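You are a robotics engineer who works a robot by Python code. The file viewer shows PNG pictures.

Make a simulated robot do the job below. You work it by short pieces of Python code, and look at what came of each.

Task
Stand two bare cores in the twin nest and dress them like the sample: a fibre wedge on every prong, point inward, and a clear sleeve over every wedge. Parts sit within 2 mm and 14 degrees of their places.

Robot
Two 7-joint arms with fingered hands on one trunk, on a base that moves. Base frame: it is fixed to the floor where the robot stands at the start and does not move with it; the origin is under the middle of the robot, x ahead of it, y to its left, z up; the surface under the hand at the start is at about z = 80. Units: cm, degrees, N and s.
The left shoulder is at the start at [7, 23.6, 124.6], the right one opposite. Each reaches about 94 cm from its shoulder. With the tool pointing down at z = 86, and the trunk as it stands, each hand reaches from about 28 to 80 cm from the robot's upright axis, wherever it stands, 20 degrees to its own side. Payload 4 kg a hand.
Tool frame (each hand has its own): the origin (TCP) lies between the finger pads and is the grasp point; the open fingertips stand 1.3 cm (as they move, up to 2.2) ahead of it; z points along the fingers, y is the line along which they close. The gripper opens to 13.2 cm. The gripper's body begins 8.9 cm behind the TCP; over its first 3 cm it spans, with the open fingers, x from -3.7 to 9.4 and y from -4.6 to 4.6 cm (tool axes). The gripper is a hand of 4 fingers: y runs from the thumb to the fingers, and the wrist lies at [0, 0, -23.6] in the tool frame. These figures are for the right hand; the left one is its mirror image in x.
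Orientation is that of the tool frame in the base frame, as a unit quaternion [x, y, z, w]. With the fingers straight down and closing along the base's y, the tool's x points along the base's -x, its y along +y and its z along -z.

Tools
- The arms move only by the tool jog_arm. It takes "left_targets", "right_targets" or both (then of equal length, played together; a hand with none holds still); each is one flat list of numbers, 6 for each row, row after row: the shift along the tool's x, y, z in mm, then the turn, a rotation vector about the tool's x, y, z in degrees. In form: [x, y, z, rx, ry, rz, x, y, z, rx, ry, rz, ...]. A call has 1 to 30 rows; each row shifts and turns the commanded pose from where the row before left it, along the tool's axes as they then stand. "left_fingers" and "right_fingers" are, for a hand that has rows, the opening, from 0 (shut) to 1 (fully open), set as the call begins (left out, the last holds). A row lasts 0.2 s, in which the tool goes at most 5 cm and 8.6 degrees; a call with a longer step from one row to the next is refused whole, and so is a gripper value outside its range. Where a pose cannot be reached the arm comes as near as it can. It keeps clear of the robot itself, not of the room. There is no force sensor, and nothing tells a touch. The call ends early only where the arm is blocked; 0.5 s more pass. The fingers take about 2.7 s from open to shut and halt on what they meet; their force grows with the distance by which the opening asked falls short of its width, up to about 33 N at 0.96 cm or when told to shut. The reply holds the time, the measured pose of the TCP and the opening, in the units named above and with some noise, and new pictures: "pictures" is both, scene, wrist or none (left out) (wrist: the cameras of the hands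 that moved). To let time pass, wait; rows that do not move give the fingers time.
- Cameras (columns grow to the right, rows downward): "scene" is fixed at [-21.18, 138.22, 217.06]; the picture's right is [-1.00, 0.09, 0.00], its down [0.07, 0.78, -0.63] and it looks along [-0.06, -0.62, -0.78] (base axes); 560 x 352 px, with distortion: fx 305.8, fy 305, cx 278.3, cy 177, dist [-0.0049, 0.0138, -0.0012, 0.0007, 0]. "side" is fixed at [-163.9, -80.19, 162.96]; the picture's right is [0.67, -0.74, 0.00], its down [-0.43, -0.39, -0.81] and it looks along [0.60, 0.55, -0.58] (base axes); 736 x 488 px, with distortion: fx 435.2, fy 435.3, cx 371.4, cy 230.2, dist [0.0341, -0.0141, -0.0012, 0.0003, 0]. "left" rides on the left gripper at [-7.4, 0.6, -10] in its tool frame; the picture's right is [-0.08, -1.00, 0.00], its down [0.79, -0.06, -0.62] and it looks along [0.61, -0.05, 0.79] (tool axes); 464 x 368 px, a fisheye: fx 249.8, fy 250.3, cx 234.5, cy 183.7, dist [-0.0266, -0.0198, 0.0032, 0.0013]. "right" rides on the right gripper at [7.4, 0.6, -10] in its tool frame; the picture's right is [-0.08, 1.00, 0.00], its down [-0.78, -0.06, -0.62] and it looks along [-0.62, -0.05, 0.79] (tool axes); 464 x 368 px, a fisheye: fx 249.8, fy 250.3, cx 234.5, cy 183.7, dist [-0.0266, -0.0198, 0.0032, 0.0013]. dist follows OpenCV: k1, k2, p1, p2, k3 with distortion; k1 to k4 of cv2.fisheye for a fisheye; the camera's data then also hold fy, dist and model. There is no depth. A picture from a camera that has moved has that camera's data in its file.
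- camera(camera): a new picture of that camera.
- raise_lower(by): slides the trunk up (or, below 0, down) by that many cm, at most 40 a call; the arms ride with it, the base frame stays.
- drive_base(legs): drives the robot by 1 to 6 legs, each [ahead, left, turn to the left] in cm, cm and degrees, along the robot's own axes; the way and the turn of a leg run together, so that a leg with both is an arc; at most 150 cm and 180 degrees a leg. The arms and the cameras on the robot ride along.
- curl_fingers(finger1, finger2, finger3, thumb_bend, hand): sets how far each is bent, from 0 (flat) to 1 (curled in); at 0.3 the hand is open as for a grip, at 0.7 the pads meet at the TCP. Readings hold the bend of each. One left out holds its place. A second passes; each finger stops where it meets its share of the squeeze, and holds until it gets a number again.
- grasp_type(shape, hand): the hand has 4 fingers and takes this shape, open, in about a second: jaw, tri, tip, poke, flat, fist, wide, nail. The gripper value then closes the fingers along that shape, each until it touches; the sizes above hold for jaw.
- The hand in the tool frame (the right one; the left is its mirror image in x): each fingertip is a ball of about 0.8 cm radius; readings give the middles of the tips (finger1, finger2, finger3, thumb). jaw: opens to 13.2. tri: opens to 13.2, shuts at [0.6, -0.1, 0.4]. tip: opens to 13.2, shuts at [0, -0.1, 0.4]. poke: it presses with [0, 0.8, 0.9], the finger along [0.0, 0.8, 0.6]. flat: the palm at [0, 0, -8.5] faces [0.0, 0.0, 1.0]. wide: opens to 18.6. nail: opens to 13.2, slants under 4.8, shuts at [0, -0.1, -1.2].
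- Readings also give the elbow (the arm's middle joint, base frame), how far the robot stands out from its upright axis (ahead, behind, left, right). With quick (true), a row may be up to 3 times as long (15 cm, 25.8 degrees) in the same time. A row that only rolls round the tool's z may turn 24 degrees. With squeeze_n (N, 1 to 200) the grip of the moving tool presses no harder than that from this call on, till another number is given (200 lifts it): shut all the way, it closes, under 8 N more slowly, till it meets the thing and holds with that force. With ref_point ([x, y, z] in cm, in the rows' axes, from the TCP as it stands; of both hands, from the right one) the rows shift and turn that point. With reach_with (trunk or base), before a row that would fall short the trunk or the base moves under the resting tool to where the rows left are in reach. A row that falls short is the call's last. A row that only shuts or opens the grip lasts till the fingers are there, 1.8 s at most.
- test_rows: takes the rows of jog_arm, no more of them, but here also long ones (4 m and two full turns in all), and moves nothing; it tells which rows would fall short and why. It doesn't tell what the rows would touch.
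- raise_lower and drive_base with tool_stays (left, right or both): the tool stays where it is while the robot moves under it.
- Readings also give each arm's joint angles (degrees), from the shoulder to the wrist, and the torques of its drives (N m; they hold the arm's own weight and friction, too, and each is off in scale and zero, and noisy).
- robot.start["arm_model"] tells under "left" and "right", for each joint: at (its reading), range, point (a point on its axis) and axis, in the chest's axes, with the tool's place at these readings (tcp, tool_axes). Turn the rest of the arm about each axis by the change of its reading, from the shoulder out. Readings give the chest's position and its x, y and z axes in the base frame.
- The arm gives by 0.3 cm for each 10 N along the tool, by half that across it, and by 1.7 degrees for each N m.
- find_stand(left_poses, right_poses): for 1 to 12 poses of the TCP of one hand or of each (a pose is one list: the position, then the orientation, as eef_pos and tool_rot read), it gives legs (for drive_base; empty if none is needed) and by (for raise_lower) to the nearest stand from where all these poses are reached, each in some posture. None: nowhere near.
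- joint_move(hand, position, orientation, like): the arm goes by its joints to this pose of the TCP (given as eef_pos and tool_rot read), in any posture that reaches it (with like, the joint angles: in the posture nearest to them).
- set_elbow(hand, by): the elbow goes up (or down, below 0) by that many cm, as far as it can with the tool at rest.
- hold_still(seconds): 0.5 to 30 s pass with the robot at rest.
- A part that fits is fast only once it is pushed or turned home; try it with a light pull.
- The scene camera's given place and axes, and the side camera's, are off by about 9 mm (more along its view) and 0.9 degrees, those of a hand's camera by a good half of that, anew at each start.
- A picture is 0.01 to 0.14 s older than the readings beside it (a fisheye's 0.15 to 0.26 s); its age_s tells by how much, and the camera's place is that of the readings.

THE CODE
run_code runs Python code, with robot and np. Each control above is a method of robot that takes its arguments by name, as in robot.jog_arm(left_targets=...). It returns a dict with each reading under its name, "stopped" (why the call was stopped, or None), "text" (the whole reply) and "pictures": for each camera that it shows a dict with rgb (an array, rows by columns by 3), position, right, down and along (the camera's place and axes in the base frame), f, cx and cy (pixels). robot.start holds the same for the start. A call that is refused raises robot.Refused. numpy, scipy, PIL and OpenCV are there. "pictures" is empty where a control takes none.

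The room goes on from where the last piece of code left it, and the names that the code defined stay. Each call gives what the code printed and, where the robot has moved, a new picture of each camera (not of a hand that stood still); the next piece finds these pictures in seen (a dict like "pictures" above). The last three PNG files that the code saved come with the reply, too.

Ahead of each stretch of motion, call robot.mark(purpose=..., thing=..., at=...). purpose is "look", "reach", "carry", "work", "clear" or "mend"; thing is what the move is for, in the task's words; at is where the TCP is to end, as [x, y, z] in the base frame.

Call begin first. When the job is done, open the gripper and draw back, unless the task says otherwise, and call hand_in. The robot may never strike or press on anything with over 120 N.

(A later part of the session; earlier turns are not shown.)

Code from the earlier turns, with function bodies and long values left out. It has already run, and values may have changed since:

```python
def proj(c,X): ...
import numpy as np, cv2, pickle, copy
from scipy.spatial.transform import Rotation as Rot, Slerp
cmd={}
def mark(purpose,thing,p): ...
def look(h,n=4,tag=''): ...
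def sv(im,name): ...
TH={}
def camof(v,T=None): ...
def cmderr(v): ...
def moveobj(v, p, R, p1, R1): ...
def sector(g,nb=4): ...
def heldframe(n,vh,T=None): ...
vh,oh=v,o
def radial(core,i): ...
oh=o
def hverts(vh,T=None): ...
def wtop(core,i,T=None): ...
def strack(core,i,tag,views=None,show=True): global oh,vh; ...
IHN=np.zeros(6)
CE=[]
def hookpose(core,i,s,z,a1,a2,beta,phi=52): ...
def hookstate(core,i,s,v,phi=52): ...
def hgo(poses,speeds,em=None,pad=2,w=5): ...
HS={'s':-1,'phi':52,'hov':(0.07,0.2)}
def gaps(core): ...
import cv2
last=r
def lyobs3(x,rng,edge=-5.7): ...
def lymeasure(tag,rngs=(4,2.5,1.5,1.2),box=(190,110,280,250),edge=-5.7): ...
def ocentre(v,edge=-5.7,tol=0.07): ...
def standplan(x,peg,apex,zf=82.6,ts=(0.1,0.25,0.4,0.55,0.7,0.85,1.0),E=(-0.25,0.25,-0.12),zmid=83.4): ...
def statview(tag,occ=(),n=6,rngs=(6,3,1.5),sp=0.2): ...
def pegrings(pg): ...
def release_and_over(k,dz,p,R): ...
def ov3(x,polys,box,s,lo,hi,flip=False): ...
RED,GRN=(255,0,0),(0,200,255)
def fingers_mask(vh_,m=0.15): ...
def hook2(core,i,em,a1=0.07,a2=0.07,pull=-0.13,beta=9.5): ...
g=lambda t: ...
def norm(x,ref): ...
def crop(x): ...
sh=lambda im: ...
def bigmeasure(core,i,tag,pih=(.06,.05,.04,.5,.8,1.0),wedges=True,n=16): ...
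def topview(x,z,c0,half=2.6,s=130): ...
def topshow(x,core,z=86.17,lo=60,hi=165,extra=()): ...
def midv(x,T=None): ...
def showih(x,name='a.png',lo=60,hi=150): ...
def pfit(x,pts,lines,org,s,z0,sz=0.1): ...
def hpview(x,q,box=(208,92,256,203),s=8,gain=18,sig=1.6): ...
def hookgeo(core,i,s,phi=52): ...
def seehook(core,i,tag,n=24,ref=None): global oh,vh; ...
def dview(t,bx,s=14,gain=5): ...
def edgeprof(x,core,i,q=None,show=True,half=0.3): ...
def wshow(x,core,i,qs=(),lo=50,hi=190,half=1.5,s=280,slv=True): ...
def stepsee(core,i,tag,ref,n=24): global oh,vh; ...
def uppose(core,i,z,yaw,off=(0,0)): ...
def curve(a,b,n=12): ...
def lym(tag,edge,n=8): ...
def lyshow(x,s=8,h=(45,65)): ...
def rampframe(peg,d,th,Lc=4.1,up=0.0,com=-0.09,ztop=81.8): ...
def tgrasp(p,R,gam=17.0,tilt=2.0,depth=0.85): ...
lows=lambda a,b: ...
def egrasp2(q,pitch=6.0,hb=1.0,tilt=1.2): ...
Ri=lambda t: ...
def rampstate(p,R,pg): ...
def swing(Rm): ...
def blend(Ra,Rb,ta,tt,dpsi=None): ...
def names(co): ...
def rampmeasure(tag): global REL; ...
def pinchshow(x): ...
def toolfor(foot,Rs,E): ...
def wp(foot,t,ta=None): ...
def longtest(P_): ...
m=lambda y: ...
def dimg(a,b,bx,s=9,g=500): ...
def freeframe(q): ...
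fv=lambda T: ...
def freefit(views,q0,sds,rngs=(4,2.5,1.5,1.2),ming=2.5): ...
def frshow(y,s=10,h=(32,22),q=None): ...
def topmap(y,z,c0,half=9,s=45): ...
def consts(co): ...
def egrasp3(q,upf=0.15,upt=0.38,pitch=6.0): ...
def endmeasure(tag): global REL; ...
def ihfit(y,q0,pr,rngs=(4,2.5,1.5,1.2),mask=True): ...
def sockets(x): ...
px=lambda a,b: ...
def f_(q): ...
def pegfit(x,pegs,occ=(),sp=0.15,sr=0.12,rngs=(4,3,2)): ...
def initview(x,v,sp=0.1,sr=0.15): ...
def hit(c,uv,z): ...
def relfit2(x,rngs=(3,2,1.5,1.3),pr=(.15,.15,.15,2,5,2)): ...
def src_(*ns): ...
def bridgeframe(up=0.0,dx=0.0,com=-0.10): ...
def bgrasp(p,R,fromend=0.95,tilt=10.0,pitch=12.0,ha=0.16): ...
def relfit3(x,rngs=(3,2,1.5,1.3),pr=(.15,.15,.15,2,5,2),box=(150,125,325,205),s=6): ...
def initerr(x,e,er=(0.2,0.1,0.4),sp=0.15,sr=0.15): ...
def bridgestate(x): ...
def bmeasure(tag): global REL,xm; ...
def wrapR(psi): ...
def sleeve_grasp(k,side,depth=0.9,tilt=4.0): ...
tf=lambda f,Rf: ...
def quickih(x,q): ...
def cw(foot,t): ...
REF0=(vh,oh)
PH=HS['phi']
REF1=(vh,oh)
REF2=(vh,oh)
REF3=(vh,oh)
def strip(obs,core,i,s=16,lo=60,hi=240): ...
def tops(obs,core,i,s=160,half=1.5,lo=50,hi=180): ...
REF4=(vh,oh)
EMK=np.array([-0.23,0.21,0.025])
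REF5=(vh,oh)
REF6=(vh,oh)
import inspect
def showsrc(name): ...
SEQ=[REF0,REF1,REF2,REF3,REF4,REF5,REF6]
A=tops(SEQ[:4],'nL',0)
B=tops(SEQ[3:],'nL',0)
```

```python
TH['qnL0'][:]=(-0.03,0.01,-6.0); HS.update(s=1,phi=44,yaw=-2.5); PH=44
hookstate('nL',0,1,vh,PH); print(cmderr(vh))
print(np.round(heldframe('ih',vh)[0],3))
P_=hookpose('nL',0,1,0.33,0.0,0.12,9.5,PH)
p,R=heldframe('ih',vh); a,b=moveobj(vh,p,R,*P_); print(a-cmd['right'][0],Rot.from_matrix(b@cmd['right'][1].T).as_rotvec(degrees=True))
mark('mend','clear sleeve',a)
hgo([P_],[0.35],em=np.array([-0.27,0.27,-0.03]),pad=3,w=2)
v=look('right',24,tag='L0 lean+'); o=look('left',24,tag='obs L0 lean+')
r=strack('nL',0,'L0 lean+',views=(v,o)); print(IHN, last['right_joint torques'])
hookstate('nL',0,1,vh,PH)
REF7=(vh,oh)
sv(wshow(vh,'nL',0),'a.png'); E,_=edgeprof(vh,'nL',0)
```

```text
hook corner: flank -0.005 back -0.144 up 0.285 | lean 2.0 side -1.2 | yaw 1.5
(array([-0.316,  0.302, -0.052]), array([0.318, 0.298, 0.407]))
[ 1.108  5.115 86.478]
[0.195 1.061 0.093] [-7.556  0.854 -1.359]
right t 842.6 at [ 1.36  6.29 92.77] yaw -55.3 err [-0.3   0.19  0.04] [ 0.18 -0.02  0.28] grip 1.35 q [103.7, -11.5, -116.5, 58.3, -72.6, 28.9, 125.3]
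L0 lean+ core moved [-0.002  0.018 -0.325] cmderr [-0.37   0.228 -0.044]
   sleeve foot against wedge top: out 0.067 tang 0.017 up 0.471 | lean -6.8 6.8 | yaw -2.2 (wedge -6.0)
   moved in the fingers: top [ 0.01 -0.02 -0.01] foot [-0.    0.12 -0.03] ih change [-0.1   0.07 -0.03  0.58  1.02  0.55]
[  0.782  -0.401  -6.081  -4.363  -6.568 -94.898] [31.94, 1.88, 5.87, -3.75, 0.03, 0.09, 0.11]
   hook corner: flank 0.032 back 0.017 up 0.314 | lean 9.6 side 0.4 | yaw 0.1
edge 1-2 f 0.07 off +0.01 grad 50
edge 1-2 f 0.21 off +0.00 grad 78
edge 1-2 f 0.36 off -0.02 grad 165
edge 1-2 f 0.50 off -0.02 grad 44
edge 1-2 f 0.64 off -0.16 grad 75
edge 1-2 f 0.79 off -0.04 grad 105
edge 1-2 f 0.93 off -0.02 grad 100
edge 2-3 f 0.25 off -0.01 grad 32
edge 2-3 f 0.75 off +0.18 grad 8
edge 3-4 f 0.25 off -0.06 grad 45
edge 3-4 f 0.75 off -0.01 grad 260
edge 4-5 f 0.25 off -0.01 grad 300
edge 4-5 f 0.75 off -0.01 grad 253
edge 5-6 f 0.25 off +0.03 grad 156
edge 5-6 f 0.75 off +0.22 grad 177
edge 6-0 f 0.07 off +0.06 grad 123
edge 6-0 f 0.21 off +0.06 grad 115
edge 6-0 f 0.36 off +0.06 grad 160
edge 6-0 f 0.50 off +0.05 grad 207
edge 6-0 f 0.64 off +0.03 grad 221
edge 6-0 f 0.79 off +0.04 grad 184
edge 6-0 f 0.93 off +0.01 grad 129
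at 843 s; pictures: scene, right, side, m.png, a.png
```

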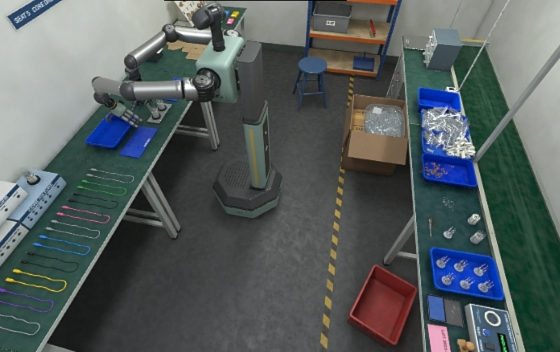

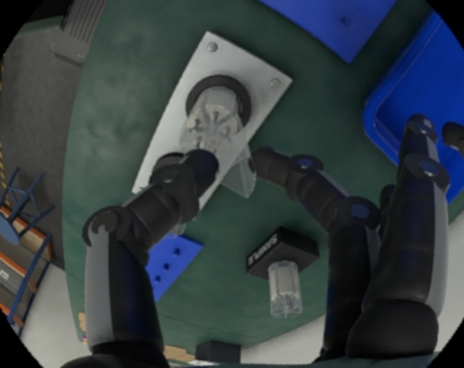

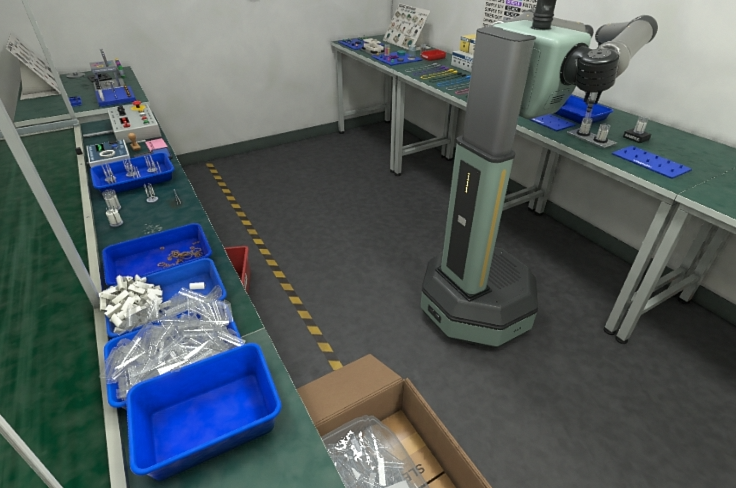

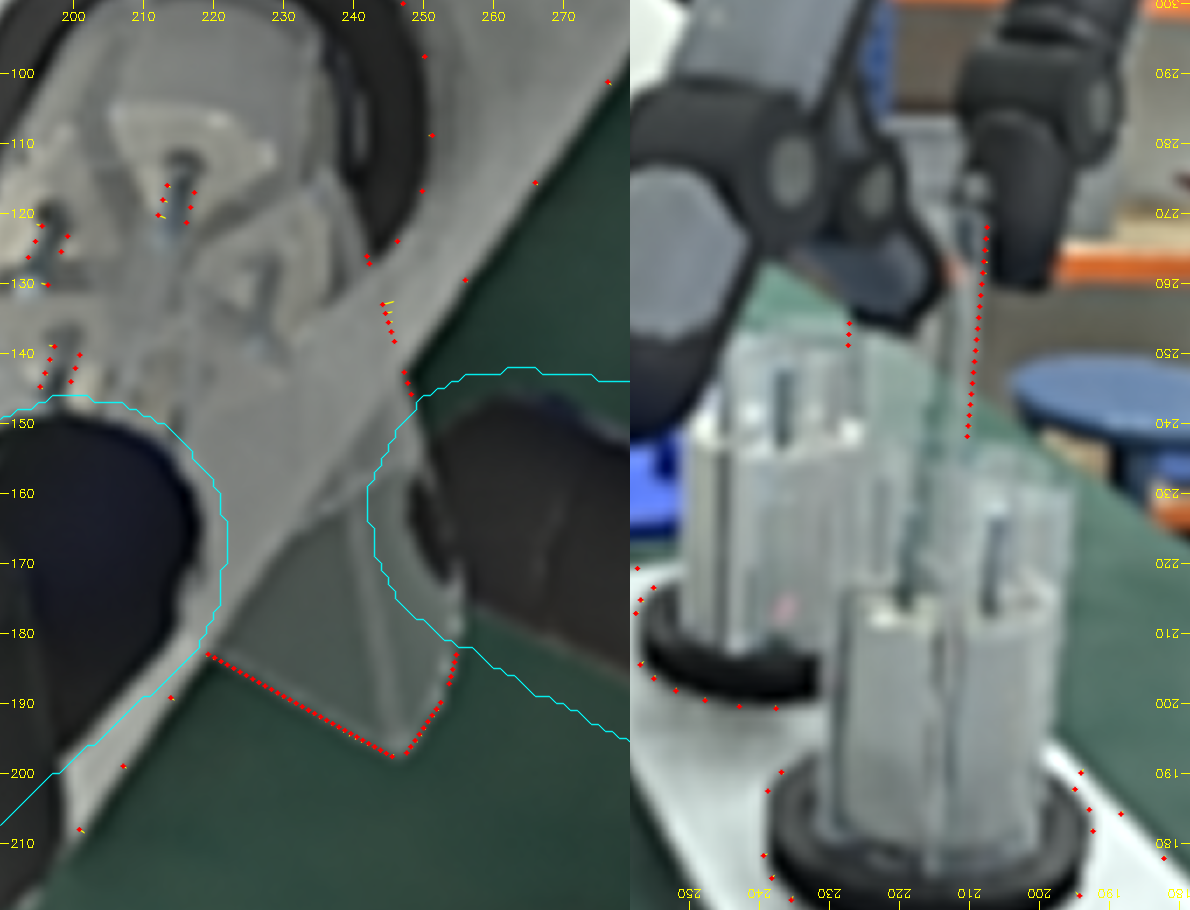

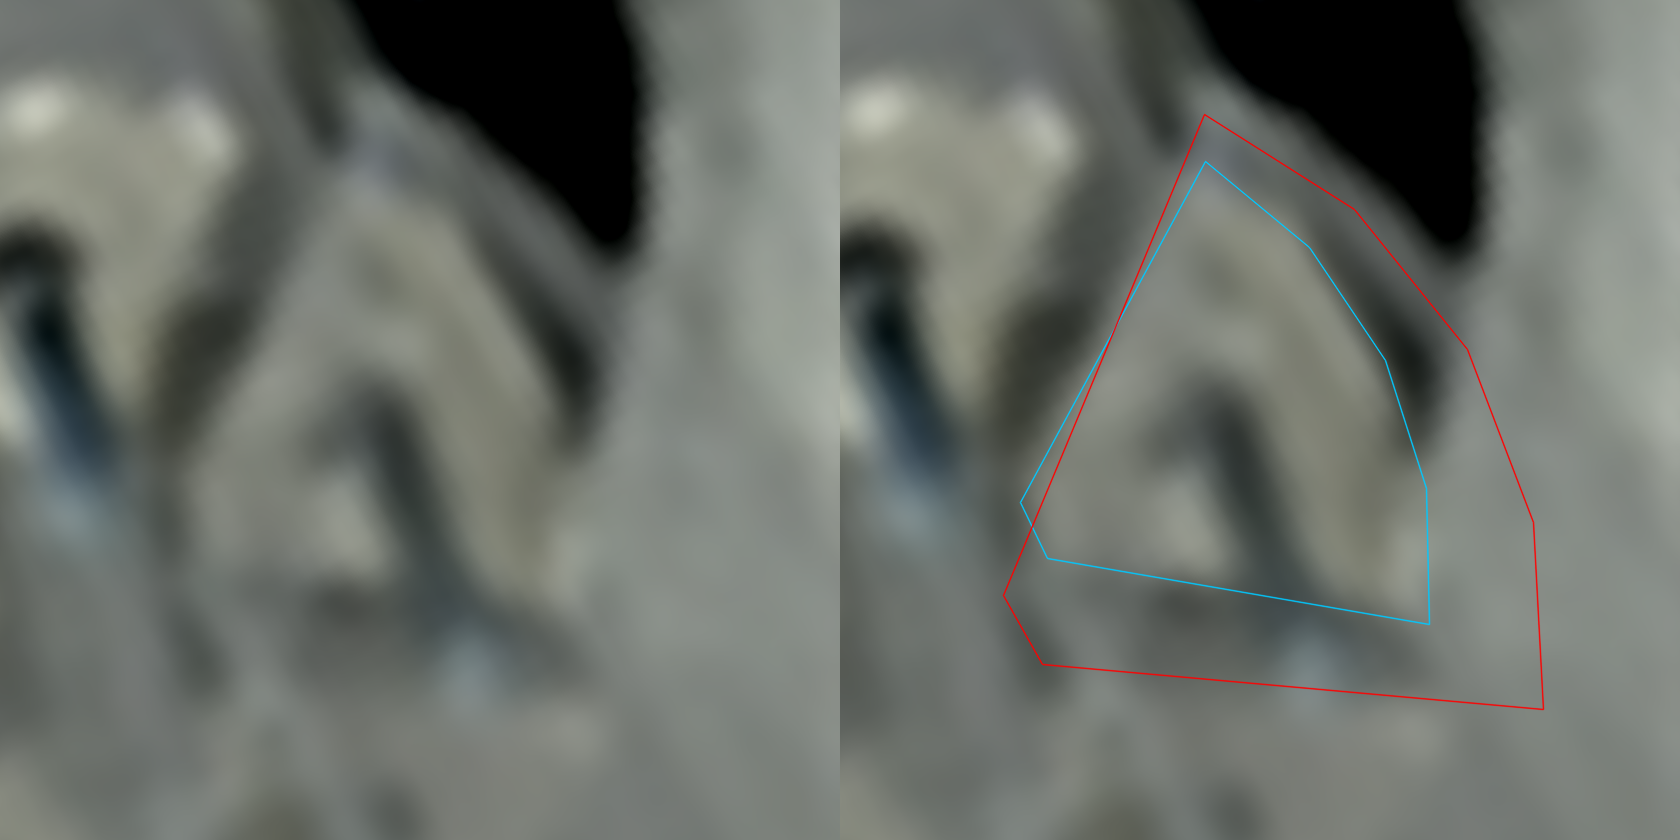

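```python
for j in (1,4):
    E,_=edgeprof(vh,'nL',j,show=False); o_=np.round([r[3] for r in E],2); print(j,o_[:7],o_[7:15],o_[15:], np.round([r[4] for r in E]))
gaps('nL')
im,f=topview(vh,86.17,TH['nL'][:2]+np.array([0.4,0.4]),half=2.6,s=170); A=np.clip((im-50)/(190-50)*255,0,255).astype(np.uint8); B=A.copy()
for j in range(5): cv2.polylines(B,[f(wtop('nL',j)).round().astype(np.int32)],True,GRN,1,cv2.LINE_AA)
sv(np.hstack([A,B]),'a.png')
k=TH['ih'].copy()
o=oh; W=wtop('nL',0); w=proj(camof(o),W.mean(0)).round().astype(int); bx=(w[0]-22,w[1]-30,w[0]+22,w[1]+62)
Z1=ov3(o,[(hverts(vh)[:7],RED),(hverts(vh)[7:],RED),(W,GRN)],bx,11,60,240,True)
TH['ih'][:]=IHN; Z2=ov3(o,[(hverts(vh)[:7],RED),(hverts(vh)[7:],RED),(W,GRN)],bx,11,60,240,True); hookstate('nL',0,1,vh,PH); TH['ih'][:]=k
sv(Z1,'b.png'); print(Z1.shape)
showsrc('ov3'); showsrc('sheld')
```

```text
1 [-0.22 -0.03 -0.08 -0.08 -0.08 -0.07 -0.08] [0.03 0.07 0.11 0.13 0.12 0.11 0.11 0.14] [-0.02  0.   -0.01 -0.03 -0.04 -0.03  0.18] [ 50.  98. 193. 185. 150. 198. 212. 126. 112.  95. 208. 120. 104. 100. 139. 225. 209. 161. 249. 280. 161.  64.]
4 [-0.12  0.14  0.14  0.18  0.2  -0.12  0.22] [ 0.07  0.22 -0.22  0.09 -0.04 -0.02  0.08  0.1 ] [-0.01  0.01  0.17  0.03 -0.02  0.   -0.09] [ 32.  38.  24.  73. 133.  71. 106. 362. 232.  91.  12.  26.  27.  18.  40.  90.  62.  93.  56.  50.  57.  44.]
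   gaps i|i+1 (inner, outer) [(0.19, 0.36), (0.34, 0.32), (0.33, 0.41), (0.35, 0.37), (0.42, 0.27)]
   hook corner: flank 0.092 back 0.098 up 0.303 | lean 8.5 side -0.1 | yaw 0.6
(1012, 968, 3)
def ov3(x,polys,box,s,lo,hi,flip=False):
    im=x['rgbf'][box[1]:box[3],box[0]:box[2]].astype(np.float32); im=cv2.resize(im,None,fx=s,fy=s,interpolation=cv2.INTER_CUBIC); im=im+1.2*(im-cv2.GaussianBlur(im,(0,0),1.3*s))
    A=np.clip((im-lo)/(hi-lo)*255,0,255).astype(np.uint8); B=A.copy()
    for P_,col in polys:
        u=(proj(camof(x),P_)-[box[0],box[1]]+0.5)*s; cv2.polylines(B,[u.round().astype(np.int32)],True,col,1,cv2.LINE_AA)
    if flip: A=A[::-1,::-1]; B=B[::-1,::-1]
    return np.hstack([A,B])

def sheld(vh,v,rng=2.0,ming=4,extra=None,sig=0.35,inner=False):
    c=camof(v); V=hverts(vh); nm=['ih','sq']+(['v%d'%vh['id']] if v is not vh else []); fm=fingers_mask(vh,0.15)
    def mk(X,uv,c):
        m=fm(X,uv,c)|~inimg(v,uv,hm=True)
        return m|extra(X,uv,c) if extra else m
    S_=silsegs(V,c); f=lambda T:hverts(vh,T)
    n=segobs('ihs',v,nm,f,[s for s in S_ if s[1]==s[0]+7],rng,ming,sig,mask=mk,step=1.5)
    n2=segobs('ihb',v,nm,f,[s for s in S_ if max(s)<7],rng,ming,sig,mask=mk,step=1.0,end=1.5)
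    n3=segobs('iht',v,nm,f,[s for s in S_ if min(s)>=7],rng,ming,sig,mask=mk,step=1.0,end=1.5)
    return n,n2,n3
at 843 s; pictures: a.png, b.png
```

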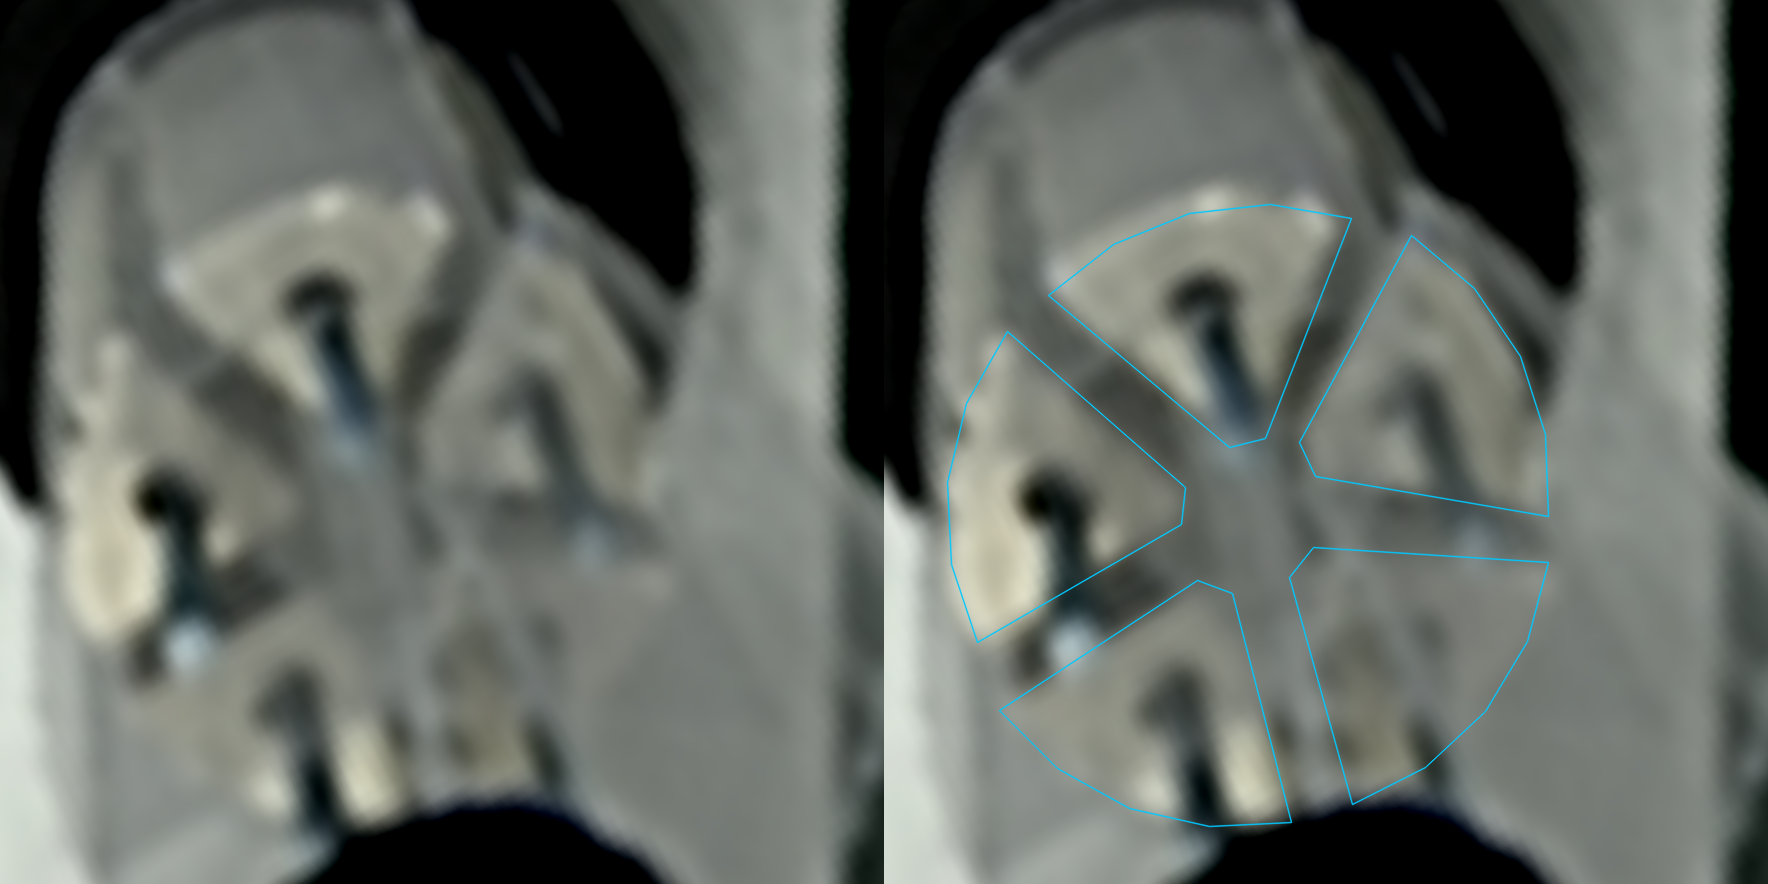

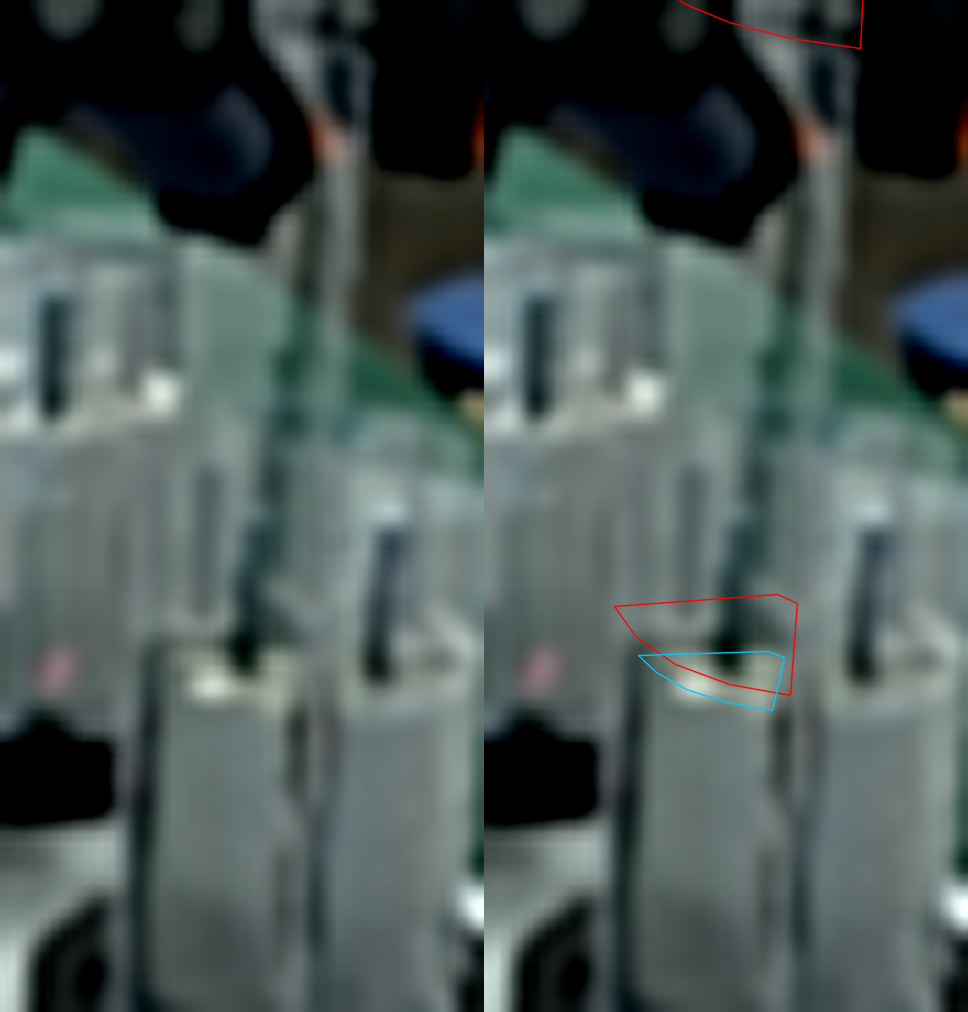

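```python
TH['ih'][:]=(0.83,-0.434,-6.075,-4.65,-7.08,-95.17)
TH['qnL0'][:]=(-0.035,0.035,-4.8); TH['qnL1'][:2]+=0.1*radial('nL',1)[0][:2]
E,_=edgeprof(vh,'nL',0,show=False); o_=np.round([r[3] for r in E],2); print(o_[:7],o_[7:15],o_[15:])
hookstate('nL',0,1,vh,PH); EMK=np.array([-0.33,0.23,-0.03])
Ps=[hookpose('nL',0,1,0.15,0.09,0.08,9.5,PH),hookpose('nL',0,1,-0.10,0.09,0.08,9.5,PH)]
p,R=heldframe('ih',vh); a,b=moveobj(vh,p,R,*Ps[-1]); mark('carry','clear sleeve',a)
hgo(Ps,[0.15,0.13],em=EMK,pad=3,w=2)
hs,kn=stepsee('nL',0,'L0 dip+',REF7[1]); REF8=(vh,oh)
sv(np.vstack([strip([REF7,REF8],'nL',0)]),'m.png')
```

```text
[ 0.02  0.02  0.01  0.01 -0.12 -0.01  0.02] [-0.01  0.22 -0.06 -0.01 -0.02 -0.01  0.22  0.22] [0.03 0.04 0.04 0.03 0.01 0.03 0.01]
   hook corner: flank 0.028 back 0.057 up 0.299 | lean 9.1 side 0.2 | yaw 0.4
right t 844.1 at [ 1.36  6.47 92.24] yaw -55.8 err [-0.26  0.27 -0.07] [ 0.46 -0.1   0.2 ] grip 1.36 q [103.3, -11.8, -116.5, 57.9, -72.6, 28.6, 125.7]
L0 dip+ ih [  0.839  -0.434  -6.069  -4.663  -7.015 -95.051] sd [0.02 0.01 0.01 0.11 0.14 0.27] core [ 0.131  4.626 31.596] zw 86.170 rms 0.33 0.36 0.00 cmderr [-0.368  0.208  0.005]
   wedges [[-0.04, 0.04, -4.8], [0.01, 0.09, 0.3], [-0.02, 0.02, -1.39], [-0.09, -0.07, 1.1], [-0.06, -0.03, 1.11]]
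   sleeve foot against wedge top: out 0.094 tang 0.140 up 0.086 | lean -6.3 6.6 | yaw -2.2 (wedge -4.8)
   hook corner: flank 0.103 back 0.087 up -0.060 | lean 9.0 side 0.2 | yaw 0.3
   with the old grip:
   hook corner: flank 0.104 back 0.088 up -0.067 | lean 9.1 side 0.2 | yaw 0.0
   torques [30.94, 2.14, 5.85, -3.44, 0.06, 0.1, 0.06] rim [ 0.   -0.01  0.03 -0.08 -0.    0.1 ]
   edges [-0.08 -0.07 -0.05 -0.06 -0.13 -0.04  0.05] [-0.21 -0.22 -0.22 -0.01 -0.01  0.01  0.04  0.02] [0.03 0.15 0.1  0.1  0.09 0.07 0.05]
at 844 s; pictures: scene, right, side, a.png, b.png, m.png
```

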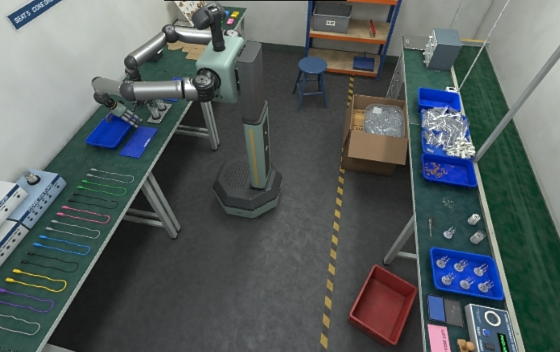

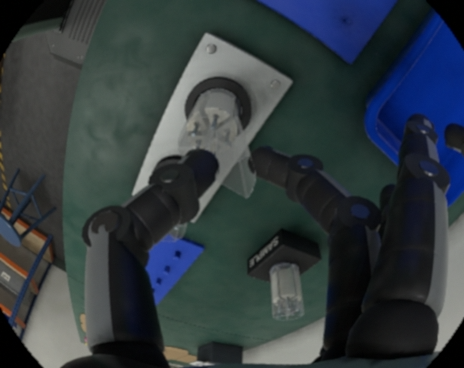

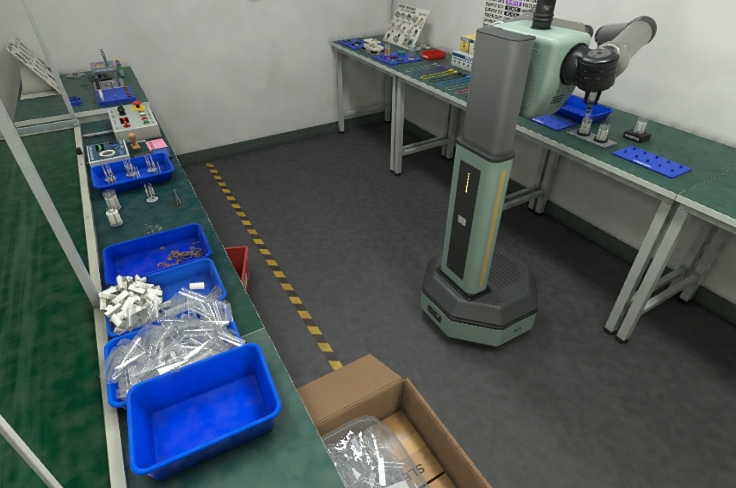

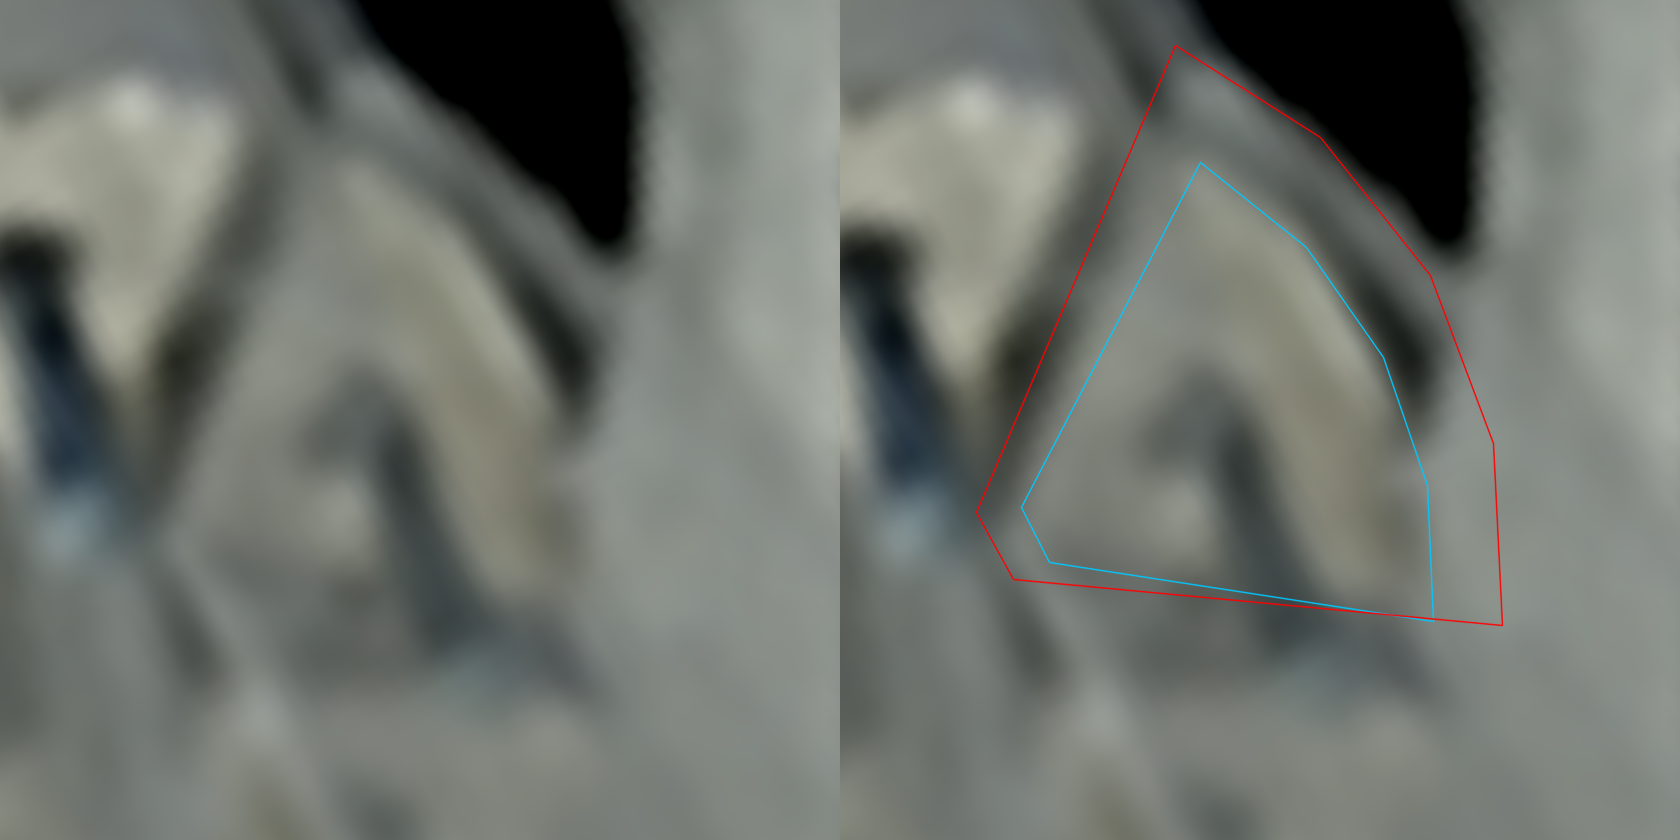

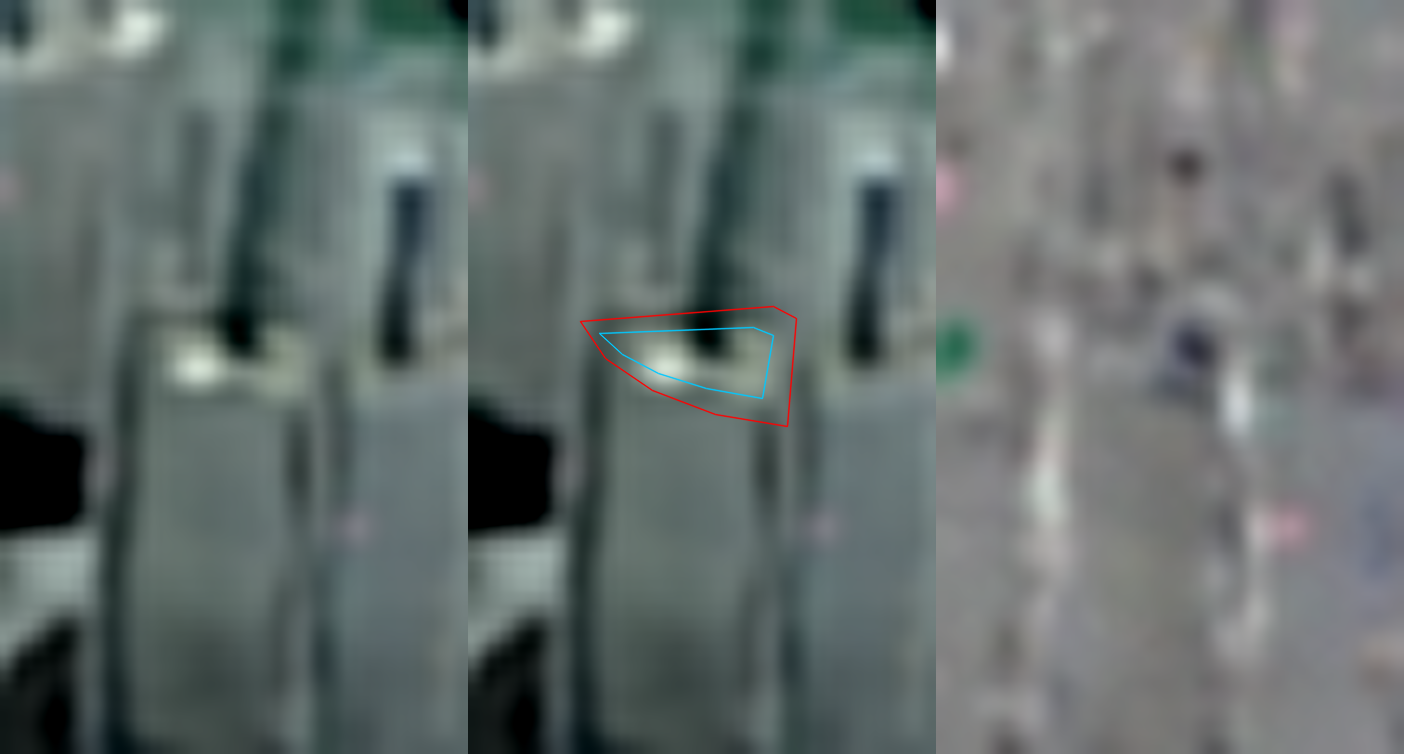

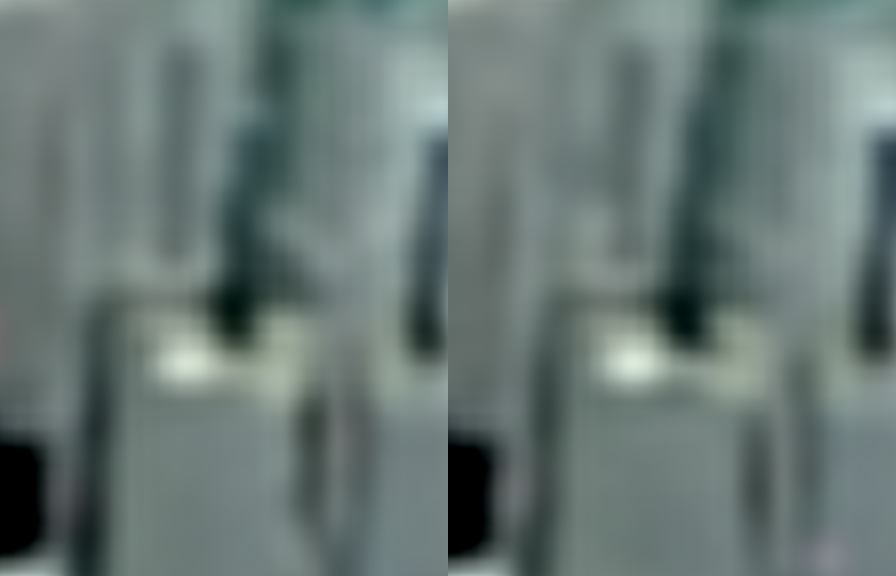

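```python
print([k for k in vh.keys()])
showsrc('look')
def tq(n=8):
    T=[]
    for _ in range(n):
        r=robot.camera(camera='right'); 
        if 'right_joint torques' in r: T.append(r['right_joint torques'])
    return np.array(T)
T=tq(); print(T.shape, T.mean(0) if len(T) else None, T.std(0) if len(T) else None)
c0=TH['nL'][:2]+np.array([0.5,0.6])
ims=[]
for v_,o_ in (REF7,REF8):
    im,f=topview(v_,86.17,c0,half=2.2,s=200); im=im/im.mean()*110; A=np.clip((im-50)/(190-50)*255,0,255).astype(np.uint8).copy()
    for x in range(0,880,110):
        for y in range(0,880,110): cv2.circle(A,(x,y),2,(255,0,0),-1)
    ims.append(A)
sv(np.hstack(ims),'a.png')
```

```text
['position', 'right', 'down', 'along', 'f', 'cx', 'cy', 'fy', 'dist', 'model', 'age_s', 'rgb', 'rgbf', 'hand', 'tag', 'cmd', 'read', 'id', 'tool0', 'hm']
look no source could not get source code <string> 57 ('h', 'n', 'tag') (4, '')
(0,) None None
at 844 s; pictures: a.png
```

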